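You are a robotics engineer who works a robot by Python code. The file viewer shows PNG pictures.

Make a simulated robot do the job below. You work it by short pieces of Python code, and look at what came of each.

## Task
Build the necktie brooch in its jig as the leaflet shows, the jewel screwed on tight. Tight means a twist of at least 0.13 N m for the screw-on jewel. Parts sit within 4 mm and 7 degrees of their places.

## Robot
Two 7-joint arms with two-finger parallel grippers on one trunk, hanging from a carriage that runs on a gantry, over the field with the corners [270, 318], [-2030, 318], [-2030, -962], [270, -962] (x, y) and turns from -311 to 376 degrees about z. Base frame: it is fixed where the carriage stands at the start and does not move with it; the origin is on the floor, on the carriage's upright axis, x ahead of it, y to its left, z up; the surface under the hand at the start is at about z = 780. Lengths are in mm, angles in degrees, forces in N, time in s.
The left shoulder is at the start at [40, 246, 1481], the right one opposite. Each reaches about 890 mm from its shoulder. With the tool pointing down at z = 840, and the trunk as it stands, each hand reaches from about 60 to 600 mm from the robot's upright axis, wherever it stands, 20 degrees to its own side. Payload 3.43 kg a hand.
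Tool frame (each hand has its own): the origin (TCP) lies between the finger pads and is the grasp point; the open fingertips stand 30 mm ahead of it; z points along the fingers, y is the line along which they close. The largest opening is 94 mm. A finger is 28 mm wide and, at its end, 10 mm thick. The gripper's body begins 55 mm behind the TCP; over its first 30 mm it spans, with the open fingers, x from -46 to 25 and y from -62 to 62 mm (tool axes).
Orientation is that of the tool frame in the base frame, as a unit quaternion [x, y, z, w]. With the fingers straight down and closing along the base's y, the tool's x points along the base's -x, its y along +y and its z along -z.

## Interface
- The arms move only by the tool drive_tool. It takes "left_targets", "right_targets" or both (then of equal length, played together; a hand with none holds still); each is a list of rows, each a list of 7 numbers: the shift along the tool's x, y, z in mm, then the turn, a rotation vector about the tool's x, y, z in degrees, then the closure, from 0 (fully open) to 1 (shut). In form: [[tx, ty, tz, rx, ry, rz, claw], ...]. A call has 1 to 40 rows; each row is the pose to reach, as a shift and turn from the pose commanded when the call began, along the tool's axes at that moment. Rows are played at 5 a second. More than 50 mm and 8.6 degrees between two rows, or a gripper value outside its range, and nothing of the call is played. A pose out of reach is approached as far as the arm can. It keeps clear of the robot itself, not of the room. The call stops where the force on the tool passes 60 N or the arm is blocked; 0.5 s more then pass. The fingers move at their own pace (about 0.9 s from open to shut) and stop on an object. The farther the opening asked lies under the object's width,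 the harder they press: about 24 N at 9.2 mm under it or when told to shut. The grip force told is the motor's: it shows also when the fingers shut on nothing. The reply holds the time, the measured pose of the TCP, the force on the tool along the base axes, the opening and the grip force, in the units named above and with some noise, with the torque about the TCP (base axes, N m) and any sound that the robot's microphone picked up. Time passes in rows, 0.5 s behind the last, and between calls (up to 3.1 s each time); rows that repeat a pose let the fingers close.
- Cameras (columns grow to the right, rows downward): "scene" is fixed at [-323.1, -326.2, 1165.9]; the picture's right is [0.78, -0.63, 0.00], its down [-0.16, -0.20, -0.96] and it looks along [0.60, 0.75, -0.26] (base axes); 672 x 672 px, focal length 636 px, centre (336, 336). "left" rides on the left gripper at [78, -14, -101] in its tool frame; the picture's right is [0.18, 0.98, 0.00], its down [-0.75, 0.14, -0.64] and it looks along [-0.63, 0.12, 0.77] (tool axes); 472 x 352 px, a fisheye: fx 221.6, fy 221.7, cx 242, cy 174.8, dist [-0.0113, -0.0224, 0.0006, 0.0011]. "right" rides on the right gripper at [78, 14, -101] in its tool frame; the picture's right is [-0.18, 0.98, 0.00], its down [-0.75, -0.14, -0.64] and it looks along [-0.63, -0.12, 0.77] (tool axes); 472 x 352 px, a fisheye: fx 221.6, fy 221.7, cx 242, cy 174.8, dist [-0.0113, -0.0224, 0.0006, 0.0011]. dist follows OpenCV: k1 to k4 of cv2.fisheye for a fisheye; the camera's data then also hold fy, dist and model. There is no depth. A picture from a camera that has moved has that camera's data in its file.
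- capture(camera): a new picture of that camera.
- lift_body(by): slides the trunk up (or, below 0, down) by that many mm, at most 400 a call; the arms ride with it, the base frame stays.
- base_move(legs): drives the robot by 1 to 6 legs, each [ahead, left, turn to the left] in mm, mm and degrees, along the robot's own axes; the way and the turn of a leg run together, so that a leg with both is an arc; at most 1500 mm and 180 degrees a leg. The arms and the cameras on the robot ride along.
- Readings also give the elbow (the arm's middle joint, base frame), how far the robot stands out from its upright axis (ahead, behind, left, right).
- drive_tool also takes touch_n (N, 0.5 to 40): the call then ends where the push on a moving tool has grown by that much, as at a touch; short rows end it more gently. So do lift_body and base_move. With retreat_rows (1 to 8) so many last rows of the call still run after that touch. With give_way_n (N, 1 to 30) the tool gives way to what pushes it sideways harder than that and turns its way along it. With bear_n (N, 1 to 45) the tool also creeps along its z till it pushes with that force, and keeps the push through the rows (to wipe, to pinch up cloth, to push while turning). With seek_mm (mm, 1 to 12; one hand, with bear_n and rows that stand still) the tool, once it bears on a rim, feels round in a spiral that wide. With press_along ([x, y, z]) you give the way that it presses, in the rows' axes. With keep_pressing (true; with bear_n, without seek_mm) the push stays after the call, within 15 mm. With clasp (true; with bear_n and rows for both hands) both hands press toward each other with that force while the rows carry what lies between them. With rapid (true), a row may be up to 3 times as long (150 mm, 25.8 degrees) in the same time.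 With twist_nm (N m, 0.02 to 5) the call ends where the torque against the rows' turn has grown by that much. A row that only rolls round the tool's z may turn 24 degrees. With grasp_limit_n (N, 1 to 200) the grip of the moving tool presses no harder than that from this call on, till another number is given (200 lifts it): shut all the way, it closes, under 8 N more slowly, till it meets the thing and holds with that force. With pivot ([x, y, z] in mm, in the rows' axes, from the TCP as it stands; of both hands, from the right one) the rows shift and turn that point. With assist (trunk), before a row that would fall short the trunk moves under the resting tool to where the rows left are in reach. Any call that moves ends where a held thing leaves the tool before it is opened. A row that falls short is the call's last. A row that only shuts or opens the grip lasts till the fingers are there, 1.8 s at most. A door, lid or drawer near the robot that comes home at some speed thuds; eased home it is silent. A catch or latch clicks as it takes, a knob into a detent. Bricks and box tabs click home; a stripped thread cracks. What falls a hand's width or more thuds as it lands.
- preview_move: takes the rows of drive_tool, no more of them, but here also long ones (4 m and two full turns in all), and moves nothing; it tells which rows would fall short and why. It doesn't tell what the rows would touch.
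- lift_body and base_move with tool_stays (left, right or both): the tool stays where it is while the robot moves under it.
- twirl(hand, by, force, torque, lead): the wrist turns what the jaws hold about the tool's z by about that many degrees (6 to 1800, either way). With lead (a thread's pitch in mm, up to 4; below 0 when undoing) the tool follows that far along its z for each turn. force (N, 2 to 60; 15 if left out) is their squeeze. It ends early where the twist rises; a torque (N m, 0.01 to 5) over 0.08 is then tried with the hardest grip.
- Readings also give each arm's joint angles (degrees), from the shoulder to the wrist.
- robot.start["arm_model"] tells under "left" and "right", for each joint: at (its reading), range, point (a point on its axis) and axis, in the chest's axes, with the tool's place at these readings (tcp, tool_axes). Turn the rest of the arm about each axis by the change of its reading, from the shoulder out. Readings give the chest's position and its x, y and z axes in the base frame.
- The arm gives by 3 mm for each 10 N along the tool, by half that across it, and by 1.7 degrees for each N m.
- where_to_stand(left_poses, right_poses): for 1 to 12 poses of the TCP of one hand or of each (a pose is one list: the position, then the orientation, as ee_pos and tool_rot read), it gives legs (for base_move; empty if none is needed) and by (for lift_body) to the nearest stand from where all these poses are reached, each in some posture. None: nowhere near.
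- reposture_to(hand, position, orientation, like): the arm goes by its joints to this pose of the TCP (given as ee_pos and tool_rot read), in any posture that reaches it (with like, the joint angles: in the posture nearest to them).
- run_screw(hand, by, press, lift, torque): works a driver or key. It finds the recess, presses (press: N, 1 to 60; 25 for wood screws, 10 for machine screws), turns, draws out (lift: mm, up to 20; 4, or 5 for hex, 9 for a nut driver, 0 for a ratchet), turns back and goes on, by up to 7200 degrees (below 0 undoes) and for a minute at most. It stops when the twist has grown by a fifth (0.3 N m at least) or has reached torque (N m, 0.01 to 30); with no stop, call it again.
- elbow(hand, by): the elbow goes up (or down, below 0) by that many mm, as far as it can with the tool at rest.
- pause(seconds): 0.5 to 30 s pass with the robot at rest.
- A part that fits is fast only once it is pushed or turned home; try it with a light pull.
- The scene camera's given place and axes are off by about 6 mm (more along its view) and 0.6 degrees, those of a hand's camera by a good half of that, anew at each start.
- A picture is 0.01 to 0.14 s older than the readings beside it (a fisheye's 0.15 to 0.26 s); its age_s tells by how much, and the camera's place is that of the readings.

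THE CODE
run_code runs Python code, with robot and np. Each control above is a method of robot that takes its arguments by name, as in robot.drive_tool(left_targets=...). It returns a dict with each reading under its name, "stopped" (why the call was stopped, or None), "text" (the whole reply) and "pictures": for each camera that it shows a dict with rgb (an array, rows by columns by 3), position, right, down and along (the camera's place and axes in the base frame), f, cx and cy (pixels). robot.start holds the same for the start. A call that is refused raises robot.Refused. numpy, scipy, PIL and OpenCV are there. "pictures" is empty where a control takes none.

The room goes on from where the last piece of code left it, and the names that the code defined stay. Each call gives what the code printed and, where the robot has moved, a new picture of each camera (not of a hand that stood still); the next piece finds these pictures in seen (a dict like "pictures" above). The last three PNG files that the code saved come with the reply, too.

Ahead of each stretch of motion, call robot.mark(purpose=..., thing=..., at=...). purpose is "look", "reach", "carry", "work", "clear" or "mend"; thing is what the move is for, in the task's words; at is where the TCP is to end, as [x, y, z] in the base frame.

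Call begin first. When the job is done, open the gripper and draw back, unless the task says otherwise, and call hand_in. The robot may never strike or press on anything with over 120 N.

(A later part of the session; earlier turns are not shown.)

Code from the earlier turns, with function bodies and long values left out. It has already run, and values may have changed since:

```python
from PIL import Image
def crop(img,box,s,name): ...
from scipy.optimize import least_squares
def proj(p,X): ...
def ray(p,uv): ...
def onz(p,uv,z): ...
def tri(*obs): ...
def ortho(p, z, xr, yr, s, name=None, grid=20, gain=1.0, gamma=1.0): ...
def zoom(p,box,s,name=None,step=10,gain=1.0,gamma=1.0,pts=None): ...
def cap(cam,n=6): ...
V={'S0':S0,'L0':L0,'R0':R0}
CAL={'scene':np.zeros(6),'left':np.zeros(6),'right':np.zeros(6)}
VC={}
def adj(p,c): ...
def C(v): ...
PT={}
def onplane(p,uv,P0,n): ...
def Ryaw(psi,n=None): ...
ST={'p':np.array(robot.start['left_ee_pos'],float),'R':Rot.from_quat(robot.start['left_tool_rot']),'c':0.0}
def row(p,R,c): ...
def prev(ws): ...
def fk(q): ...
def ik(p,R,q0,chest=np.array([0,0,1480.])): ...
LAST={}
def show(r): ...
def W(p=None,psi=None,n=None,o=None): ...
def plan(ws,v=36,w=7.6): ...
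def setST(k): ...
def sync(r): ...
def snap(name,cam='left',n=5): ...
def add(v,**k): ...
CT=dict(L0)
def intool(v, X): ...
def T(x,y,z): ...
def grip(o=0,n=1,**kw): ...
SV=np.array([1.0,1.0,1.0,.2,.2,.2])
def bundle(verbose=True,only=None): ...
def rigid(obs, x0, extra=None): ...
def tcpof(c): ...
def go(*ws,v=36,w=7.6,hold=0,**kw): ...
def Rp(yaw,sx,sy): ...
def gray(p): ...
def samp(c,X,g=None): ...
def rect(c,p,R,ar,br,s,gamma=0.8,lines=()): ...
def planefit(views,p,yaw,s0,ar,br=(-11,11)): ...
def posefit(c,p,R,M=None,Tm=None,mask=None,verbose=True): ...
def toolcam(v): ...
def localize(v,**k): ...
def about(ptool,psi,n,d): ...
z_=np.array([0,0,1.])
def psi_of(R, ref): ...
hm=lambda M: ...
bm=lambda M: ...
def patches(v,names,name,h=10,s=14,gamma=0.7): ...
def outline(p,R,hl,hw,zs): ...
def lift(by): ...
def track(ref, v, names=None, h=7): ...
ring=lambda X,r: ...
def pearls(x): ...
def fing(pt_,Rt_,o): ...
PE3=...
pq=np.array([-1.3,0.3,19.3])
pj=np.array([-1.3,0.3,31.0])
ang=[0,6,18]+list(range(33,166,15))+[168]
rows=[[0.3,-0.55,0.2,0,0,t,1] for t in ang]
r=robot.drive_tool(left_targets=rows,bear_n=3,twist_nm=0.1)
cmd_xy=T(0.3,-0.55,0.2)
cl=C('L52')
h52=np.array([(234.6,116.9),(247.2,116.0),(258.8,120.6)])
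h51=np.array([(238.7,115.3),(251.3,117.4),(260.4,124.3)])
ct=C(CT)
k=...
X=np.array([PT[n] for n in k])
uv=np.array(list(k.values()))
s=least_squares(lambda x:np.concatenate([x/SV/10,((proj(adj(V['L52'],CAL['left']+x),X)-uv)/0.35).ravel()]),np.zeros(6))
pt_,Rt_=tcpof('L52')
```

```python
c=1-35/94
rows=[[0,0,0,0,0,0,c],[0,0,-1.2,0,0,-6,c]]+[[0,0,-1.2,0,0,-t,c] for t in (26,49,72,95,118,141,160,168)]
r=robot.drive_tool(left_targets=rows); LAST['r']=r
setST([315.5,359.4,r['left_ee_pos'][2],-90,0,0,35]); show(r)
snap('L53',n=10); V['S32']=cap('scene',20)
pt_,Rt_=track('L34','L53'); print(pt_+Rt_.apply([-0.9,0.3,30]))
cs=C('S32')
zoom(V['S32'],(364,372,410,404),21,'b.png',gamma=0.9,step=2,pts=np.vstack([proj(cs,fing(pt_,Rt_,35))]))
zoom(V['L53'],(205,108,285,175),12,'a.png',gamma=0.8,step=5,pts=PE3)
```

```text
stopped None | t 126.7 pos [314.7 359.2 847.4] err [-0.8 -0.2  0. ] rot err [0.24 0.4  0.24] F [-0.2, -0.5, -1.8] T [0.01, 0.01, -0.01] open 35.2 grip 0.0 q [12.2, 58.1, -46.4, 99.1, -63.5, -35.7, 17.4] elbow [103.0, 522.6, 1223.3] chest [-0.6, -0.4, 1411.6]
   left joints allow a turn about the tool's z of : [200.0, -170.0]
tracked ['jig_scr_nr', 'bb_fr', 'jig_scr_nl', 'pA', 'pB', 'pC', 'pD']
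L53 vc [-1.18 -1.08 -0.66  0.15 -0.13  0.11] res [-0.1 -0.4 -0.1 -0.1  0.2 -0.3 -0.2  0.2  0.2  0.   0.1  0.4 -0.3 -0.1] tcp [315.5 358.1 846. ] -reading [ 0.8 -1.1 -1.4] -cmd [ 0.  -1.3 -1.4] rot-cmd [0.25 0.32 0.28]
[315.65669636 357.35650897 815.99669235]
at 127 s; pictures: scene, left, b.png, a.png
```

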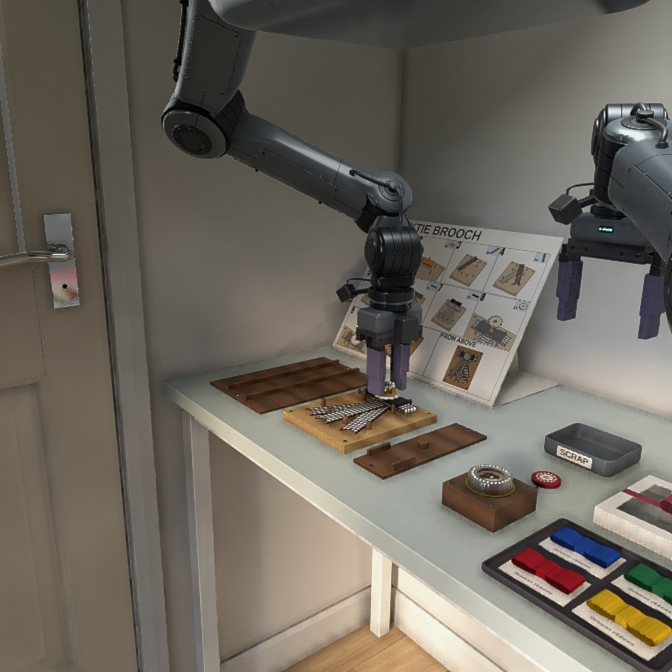

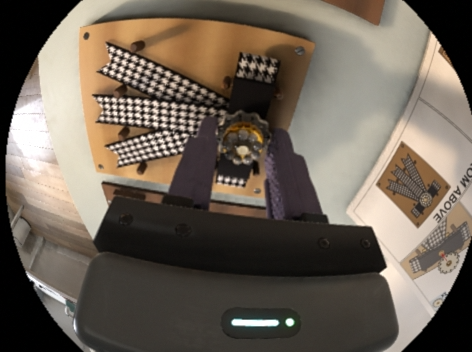

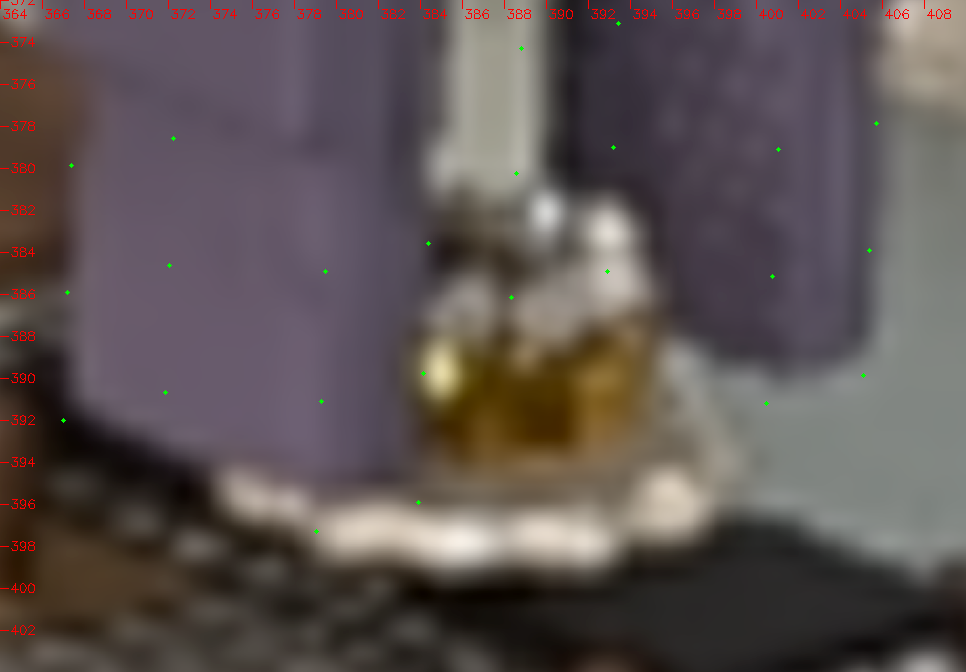

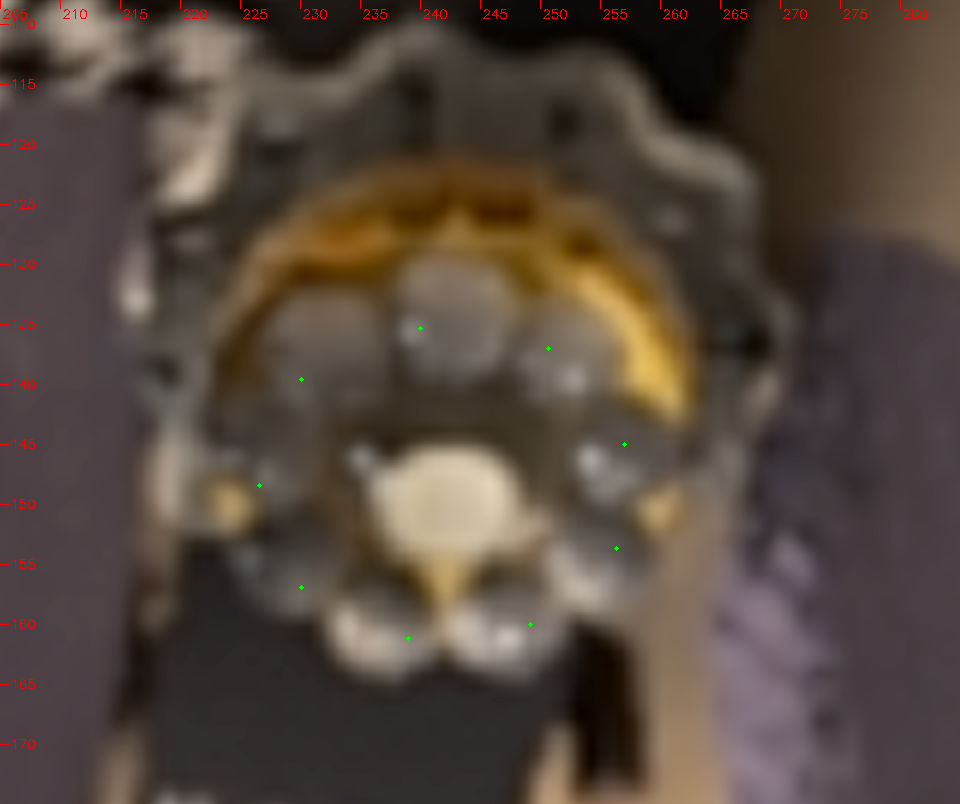

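```python
r=robot.twirl(hand='left',by=720,force=15,torque=0.18,lead=1.0); LAST['r']=r
print(r['text']); sync(r); print(ST['psi'])
snap('L54',n=10); V['S33']=cap('scene',20)
zoom(V['S33'],(352,366,422,418),14,'b.png',gamma=0.9,step=5)
zoom(V['L54'],(205,108,285,175),12,'a.png',gamma=0.8,step=5,pts=PE3)
```

```text
clock: 153.2
left_ee_pos: [315.0, 356.9, 846.2]
left_tool_rot: [-0.706, 0.708, -0.001, 0.001]
left_ft_force: [-0.5, 0.8, 0.6]
left_mean force: [-0.63, 0.15, -0.13]
left_torque: [0.01, -0.02, -0.01]
left_opening: 41.2
left_grasp_force: 0.2
left_joint angles: [30.2, 62.9, -72.3, 100.5, -54.8, -29.4, -156.5]
left_elbow: [137.0, 534.0, 1261.3]
right_ee_pos: [386.6, 56.7, 1002.5]
right_tool_rot: [0.001, 1.0, 0.0, 0.0]
right_ft_force: [-0.5, -0.4, -0.1]
right_mean force: [-0.22, -0.18, 0.11]
right_torque: [-0.01, -0.03, -0.02]
right_opening: 94.1
right_grasp_force: 0.0
right_joint angles: [12.5, -7.6, -43.6, 97.0, 8.8, -111.4, 35.8]
right_elbow: [134.2, -176.3, 1091.1]
trunk travel left (down, up): [-645.0, 136.0]
robot x, y, heading: [2.5, 0.1, -0.0]
stands out: [442.0, 94.0, 610.0, 311.0]
chest position: [-0.6, -0.4, 1411.6]
chest axes: [[1.0, 0.0, 0.0], [0.0, 1.0, 0.0], [0.0, 0.0, 1.0]]
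fingers rolled: 720.0
strokes: 5
89.83791869503708
at 153 s; pictures: scene, left, b.png, a.png
```

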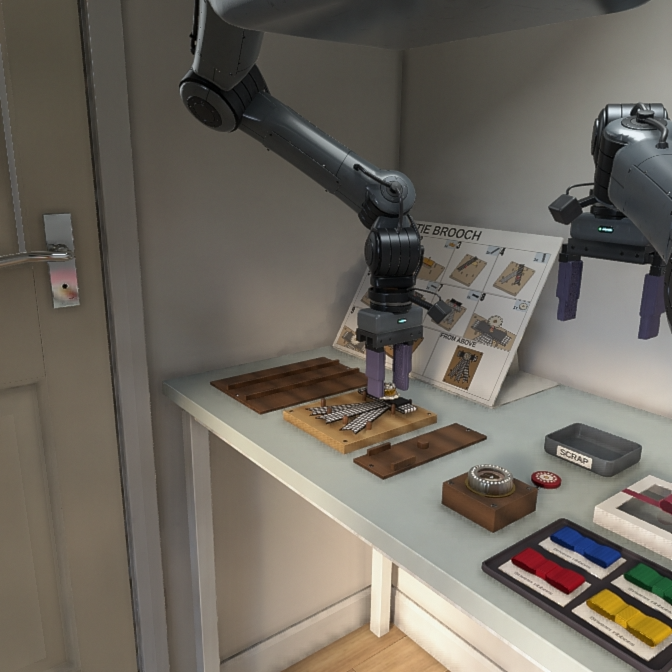

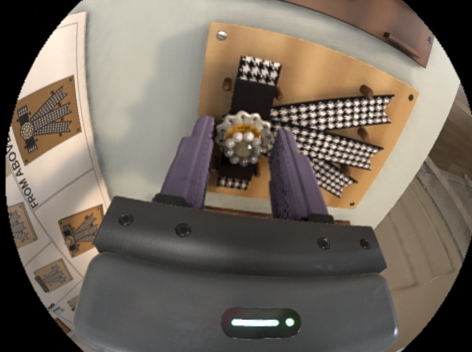

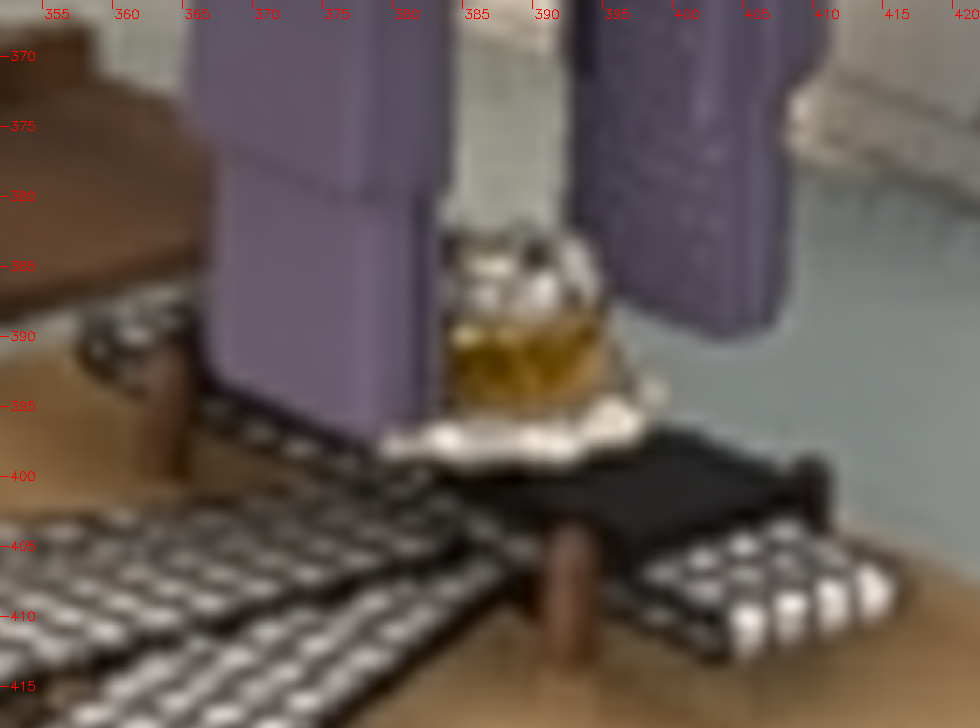

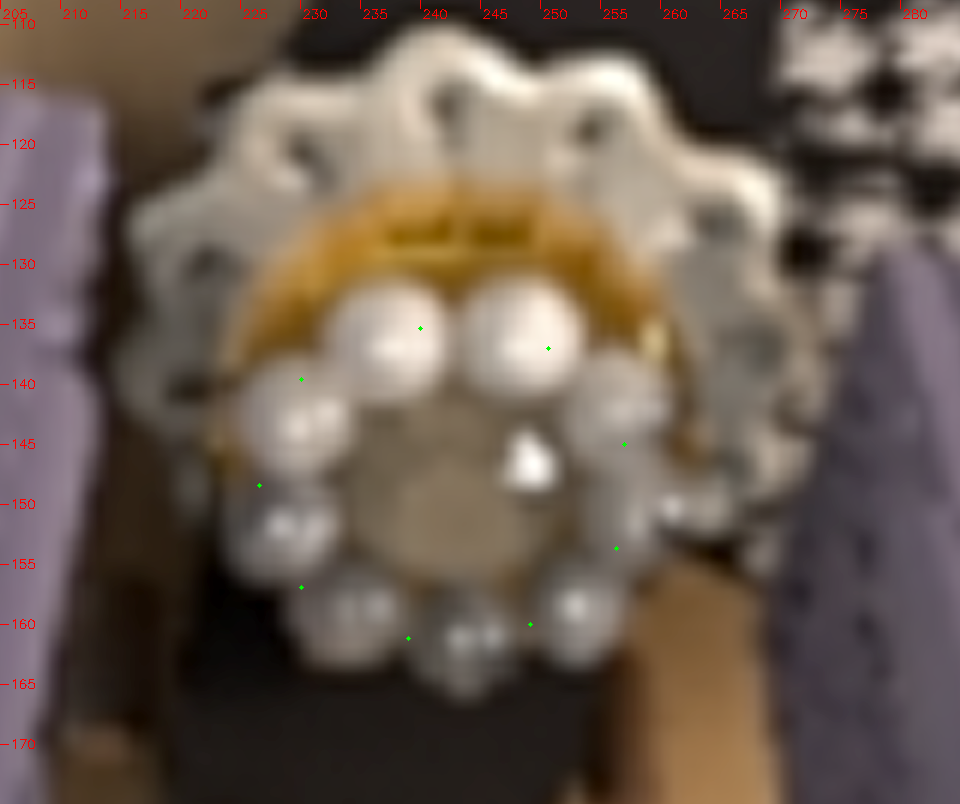

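```python
cs=C('S33')
Image.fromarray(np.hstack([zoom(V[k],(381,378,401,402),22,None,gamma=0.9,step=2,pts=proj(cs,ring(np.array([315.2,357.3,813.1]),13.3))) for k in ('S30','S32','S33')])).save('b.png')
for k in ('S28','S29','S30','S31','S32','S33'):
    im=V[k]['rgb'].astype(float); ye=np.clip((im[...,0]-im[...,2])/(im[...,0]+im[...,2]+10)-0.2,0,None)[374:398,390:394]
    print(k,(ye.sum(1)@np.arange(374,398)/ye.sum()).round(2), ye.mean(1).round(2)[6:])
```

```text
S28 384.17 [0.   0.06 0.19 0.31 0.36 0.34 0.24 0.1  0.   0.   0.   0.   0.   0.
 0.   0.   0.   0.  ]
S29 386.78 [0.   0.   0.   0.   0.19 0.32 0.41 0.46 0.4  0.34 0.03 0.   0.   0.
 0.   0.   0.   0.  ]
S30 389.57 [0.   0.   0.   0.   0.   0.   0.02 0.19 0.37 0.45 0.67 0.47 0.17 0.
 0.   0.   0.   0.  ]
S31 390.98 [0.   0.   0.   0.   0.   0.   0.   0.   0.08 0.3  0.34 0.46 0.42 0.29
 0.05 0.   0.   0.  ]
S32 391.08 [0.   0.   0.   0.   0.   0.   0.   0.   0.08 0.31 0.39 0.54 0.48 0.35
 0.06 0.01 0.   0.  ]
S33 391.97 [0.   0.   0.   0.   0.   0.   0.   0.   0.02 0.07 0.29 0.55 0.56 0.45
 0.28 0.11 0.   0.  ]
at 153 s; pictures: b.png
```

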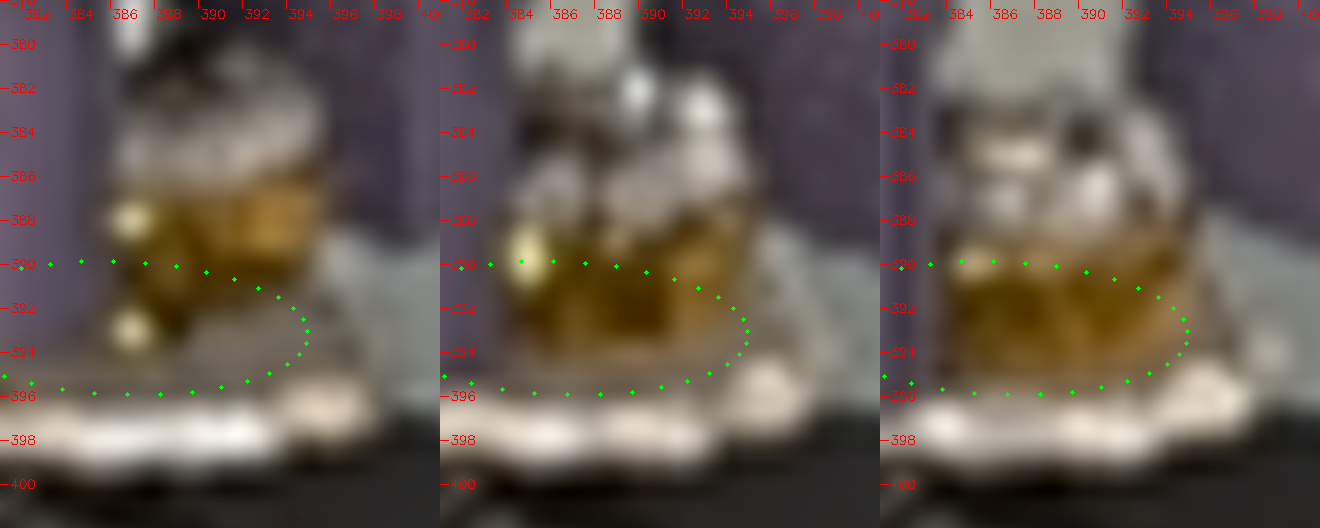

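```python
r=robot.twirl(hand='left',by=900,force=15,torque=0.18,lead=0.75); LAST['r']=r
print(r['text']); ST['psi']=-180; sync(r); print(ST['psi'])
snap('L55',n=10); V['S34']=cap('scene',20)
zoom(V['S34'],(352,366,422,418),14,'b.png',gamma=0.9,step=5)
zoom(V['L55'],(205,108,285,175),12,'a.png',gamma=0.8,step=5,pts=PE3)
```

```text
clock: 177.2
left_ee_pos: [314.2, 358.6, 845.1]
left_tool_rot: [0.917, 0.399, -0.001, 0.001]
left_ft_force: [-0.1, -0.3, -0.9]
left_mean force: [-0.12, 0.24, -0.04]
left_torque: [-0.01, 0.01, -0.03]
left_opening: 40.7
left_grasp_force: 0.0
left_joint angles: [15.7, 59.6, -52.0, 99.3, -61.1, -33.8, -24.6]
left_elbow: [110.3, 526.1, 1232.3]
right_ee_pos: [386.6, 56.7, 1002.5]
right_tool_rot: [0.001, 1.0, 0.0, 0.0]
right_ft_force: [0.1, 0.7, -0.4]
right_mean force: [0.23, -0.02, 0.14]
right_torque: [0.0, 0.0, 0.01]
right_opening: 94.1
right_grasp_force: 0.0
right_joint angles: [12.5, -7.6, -43.6, 97.0, 8.8, -111.4, 35.8]
right_elbow: [134.2, -176.3, 1091.1]
trunk travel left (down, up): [-645.0, 136.0]
robot x, y, heading: [2.5, 0.1, -0.0]
stands out: [442.0, 94.0, 607.0, 311.0]
chest position: [-0.6, -0.4, 1411.6]
chest axes: [[1.0, 0.0, 0.0], [0.0, 1.0, 0.0], [0.0, 0.0, 1.0]]
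fingers rolled: 222.0
strokes: 4
stopped: the twist at the wrist rose to the torque asked for
-132.97088663412686
at 177 s; pictures: scene, left, b.png, a.png
```

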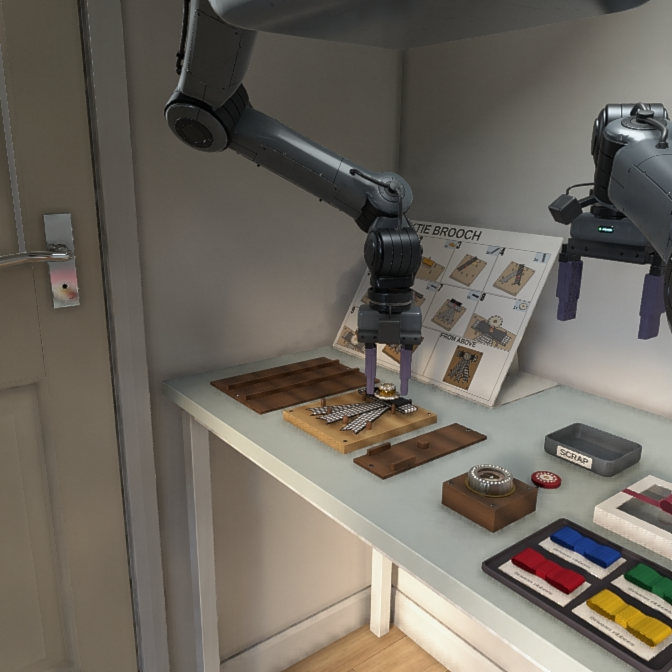

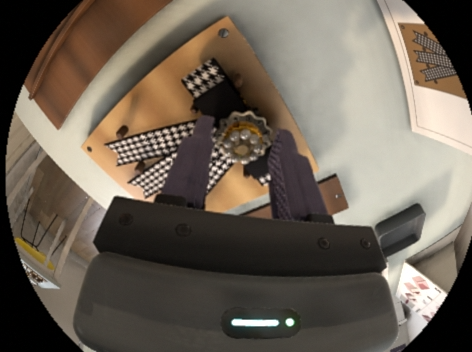

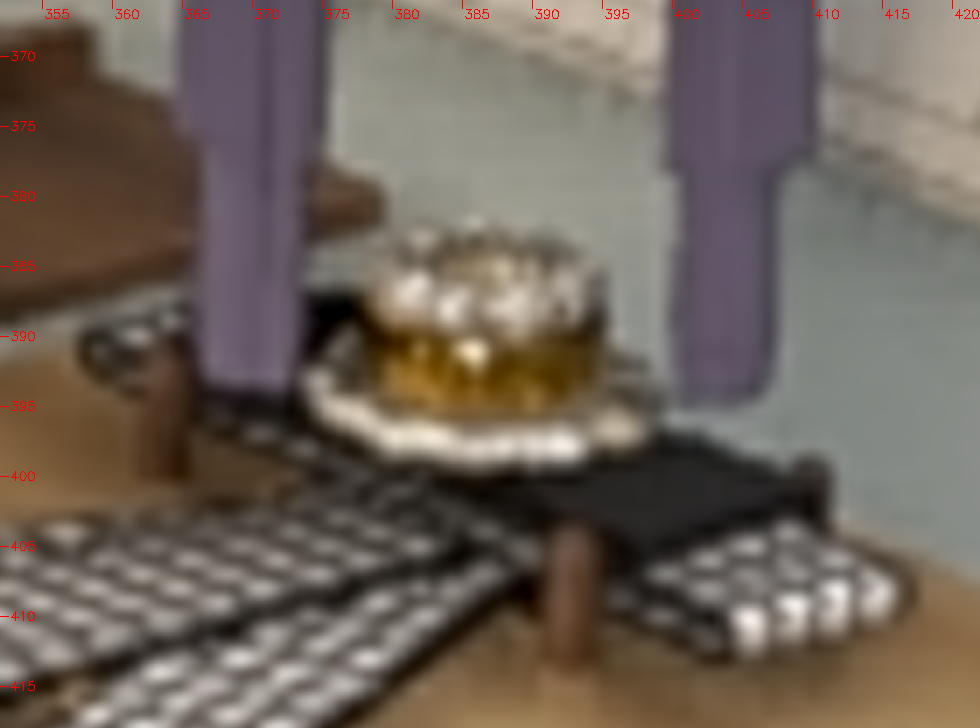

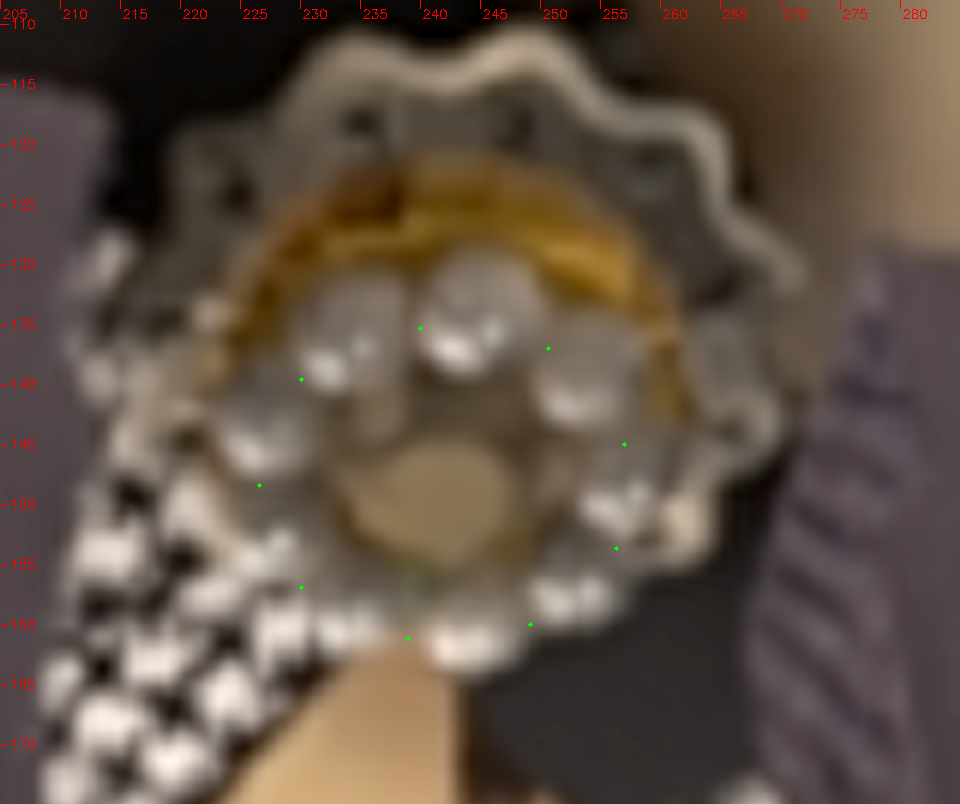

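```python
print({k:v for k,v in r.items() if 'sound' in k or 'stop' in k})
pt_,Rt_=track('L34','L55')
ortho(C('L55'),806,(165,360),(275,440),5.5,'a.png',grid=10,gamma=0.7)
```

```text
{'stopped': 'the twist at the wrist rose to the torque asked for'}
numpy/lib/_function_base_impl.py:3065: RuntimeWarning: invalid value encountered in divide
  c /= stddev[:, None]
numpy/lib/_function_base_impl.py:3066: RuntimeWarning: invalid value encountered in divide
  c /= stddev[None, :]
tracked ['jig_scr_nl', 'pD']
L55 vc [-0.88 -0.12  0.01  0.04  0.    0.03] res [ 0.4 -0.2 -0.4  0.1] tcp [315.2 357.9 844.9] -reading [ 1.  -0.7 -0.2] -cmd [ 1.  -0.7 -0.2] rot-cmd [-0.03  0.12  0.09]
at 177 s; pictures: a.png
```

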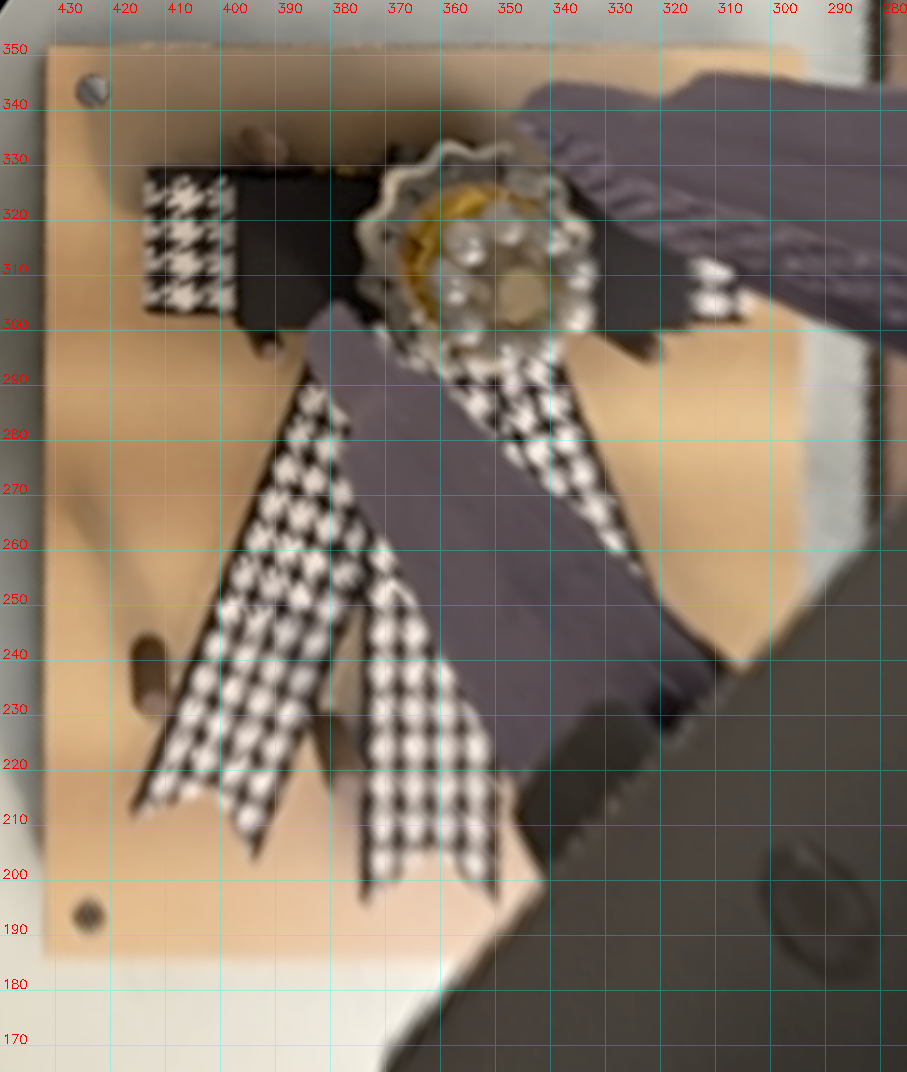

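```python
p0=ST['p'].copy(); ST['o']=41
robot.mark(purpose='clear',thing='screw-on jewel',at=[265,335,955])
r=go(W(p0+[0,0,14],o=46),W(p0+[-2,-1,45],o=70),W([285,345,935],o=94),W([265,335,955],n=z_),v=30)
snap('L56',n=12); V['S35']=cap('scene',20)
ortho(C('L56'),803,(165,360),(275,440),5.5,'a.png',grid=10,gamma=0.7)
zoom(V['S35'],(275,330,505,460),4.6,'b.png',gamma=0.85,step=0)
zoom(V['L56'],(0,0,472,352),2.3,'c.png',gamma=0.85,step=0)
```

```text
6 rows stopped None | t 178.7 pos [266.9 335.1 953.1] err [ 1.9  0.1 -1.9] rot err [-0.05  0.11  0.11] F [-0.9, 0.4, -0.6] T [-0.02, 0.0, -0.01] open 93.8 grip 0.0 q [16.1, 70.5, -48.2, 124.7, -74.9, -32.7, -1.8] elbow [96.1, 559.7, 1287.5] chest [-0.6, -0.4, 1411.6]
   left joints allow a turn about the tool's z of : [170.0, -170.0]
at 179 s; pictures: scene, left, a.png, b.png, c.png
```

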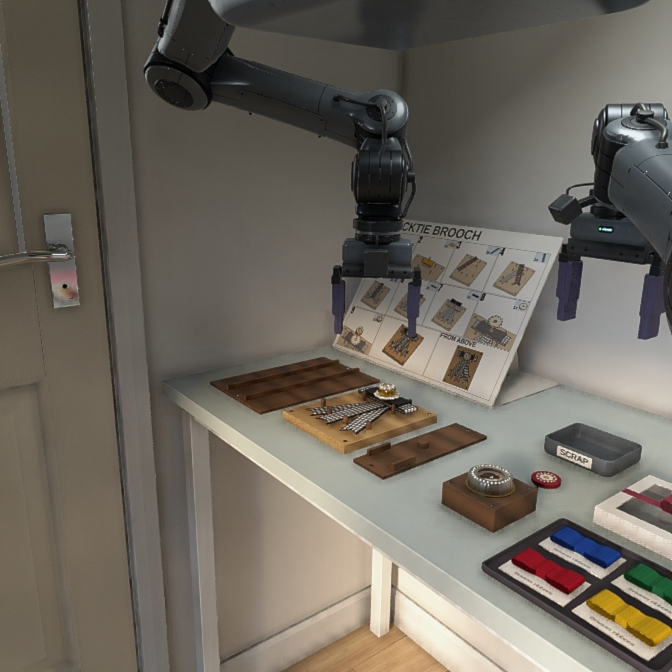

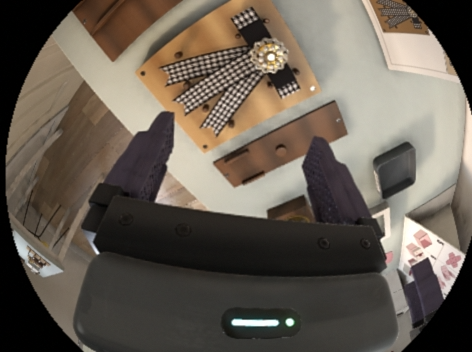

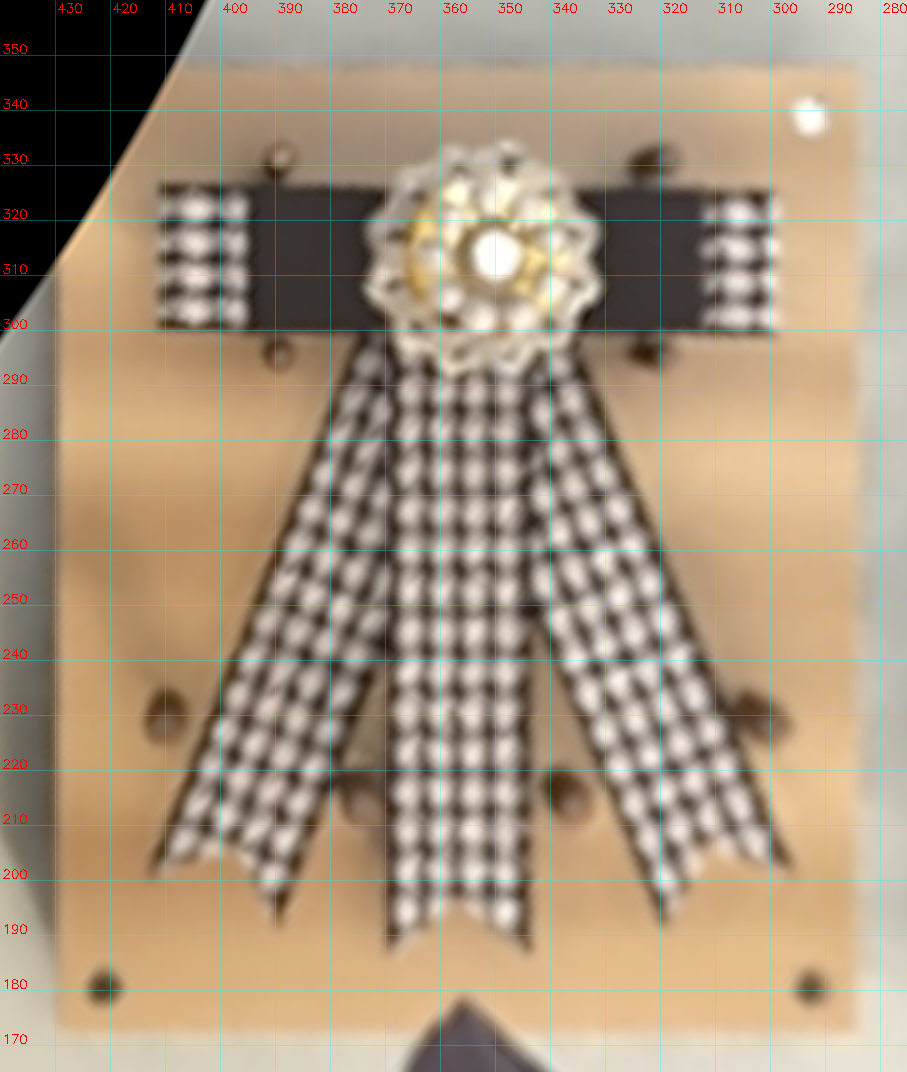

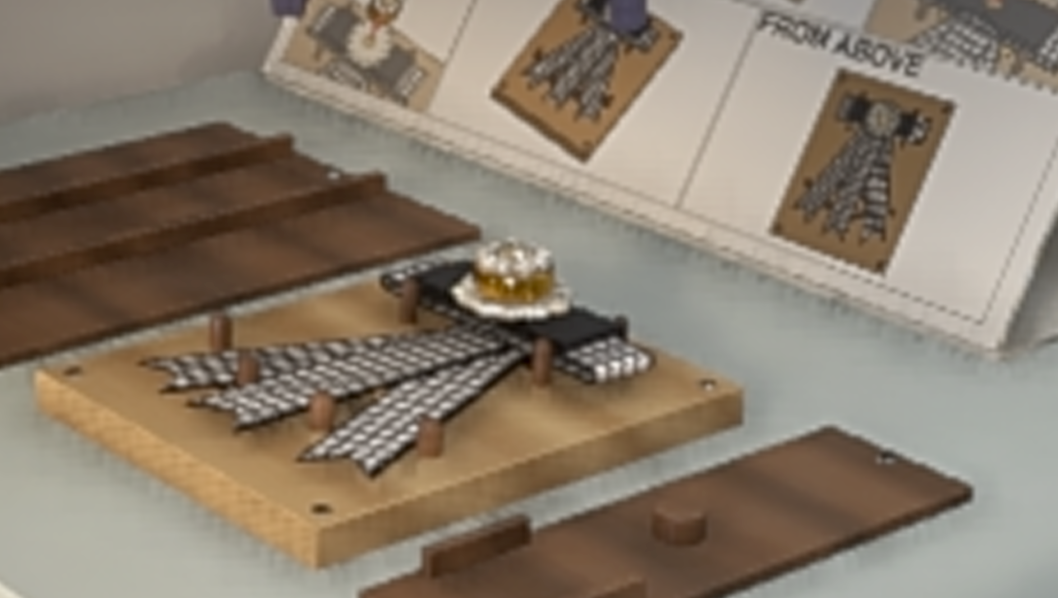

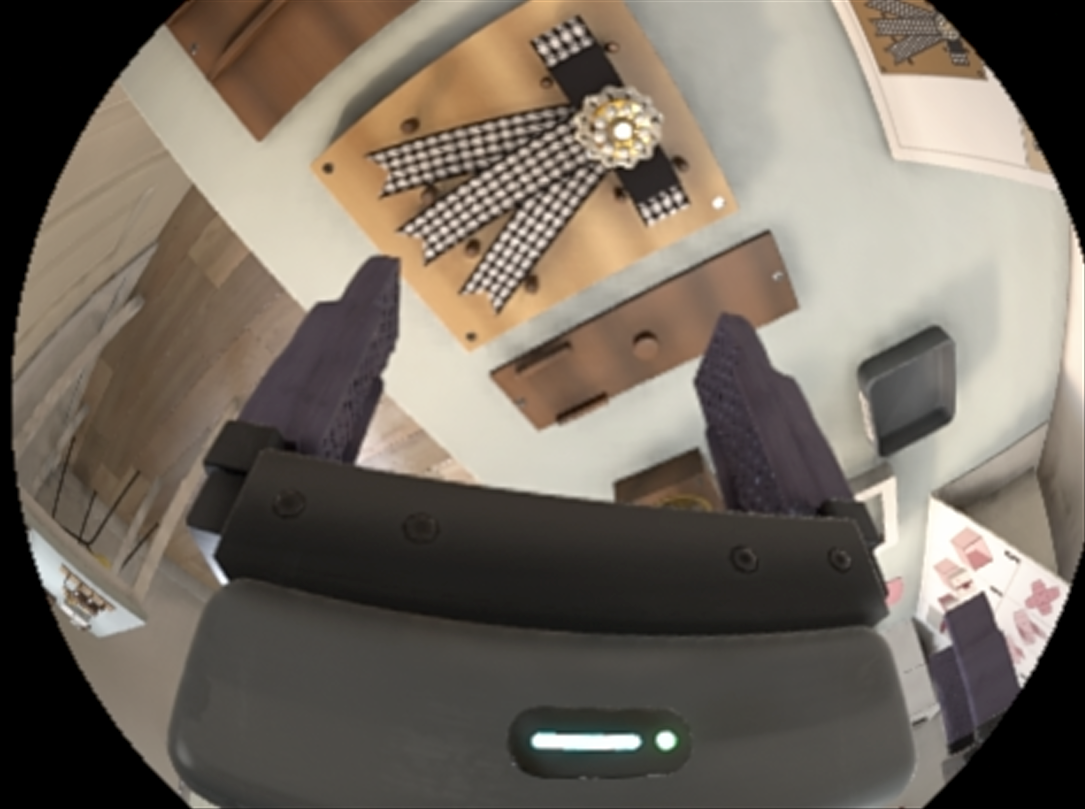

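```python
Image.fromarray(np.vstack([zoom(V[k],(160,300,672,672),1.7,None,step=0,gamma=0.85) for k in ('S0','S35')])).save('a.png')
```

```text
at 179 s; pictures: a.png
```

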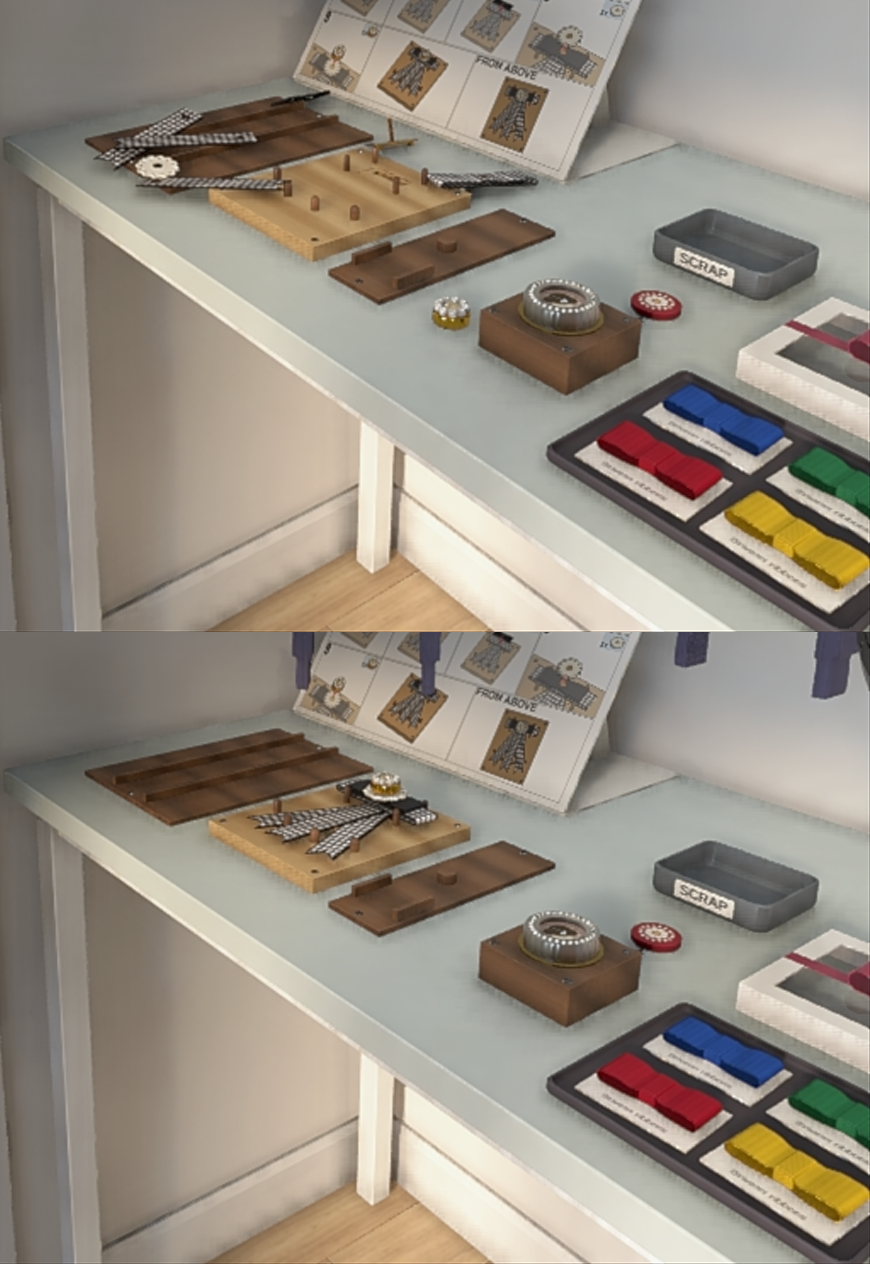

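Request:
hand_in()

```text
Handed in.
```

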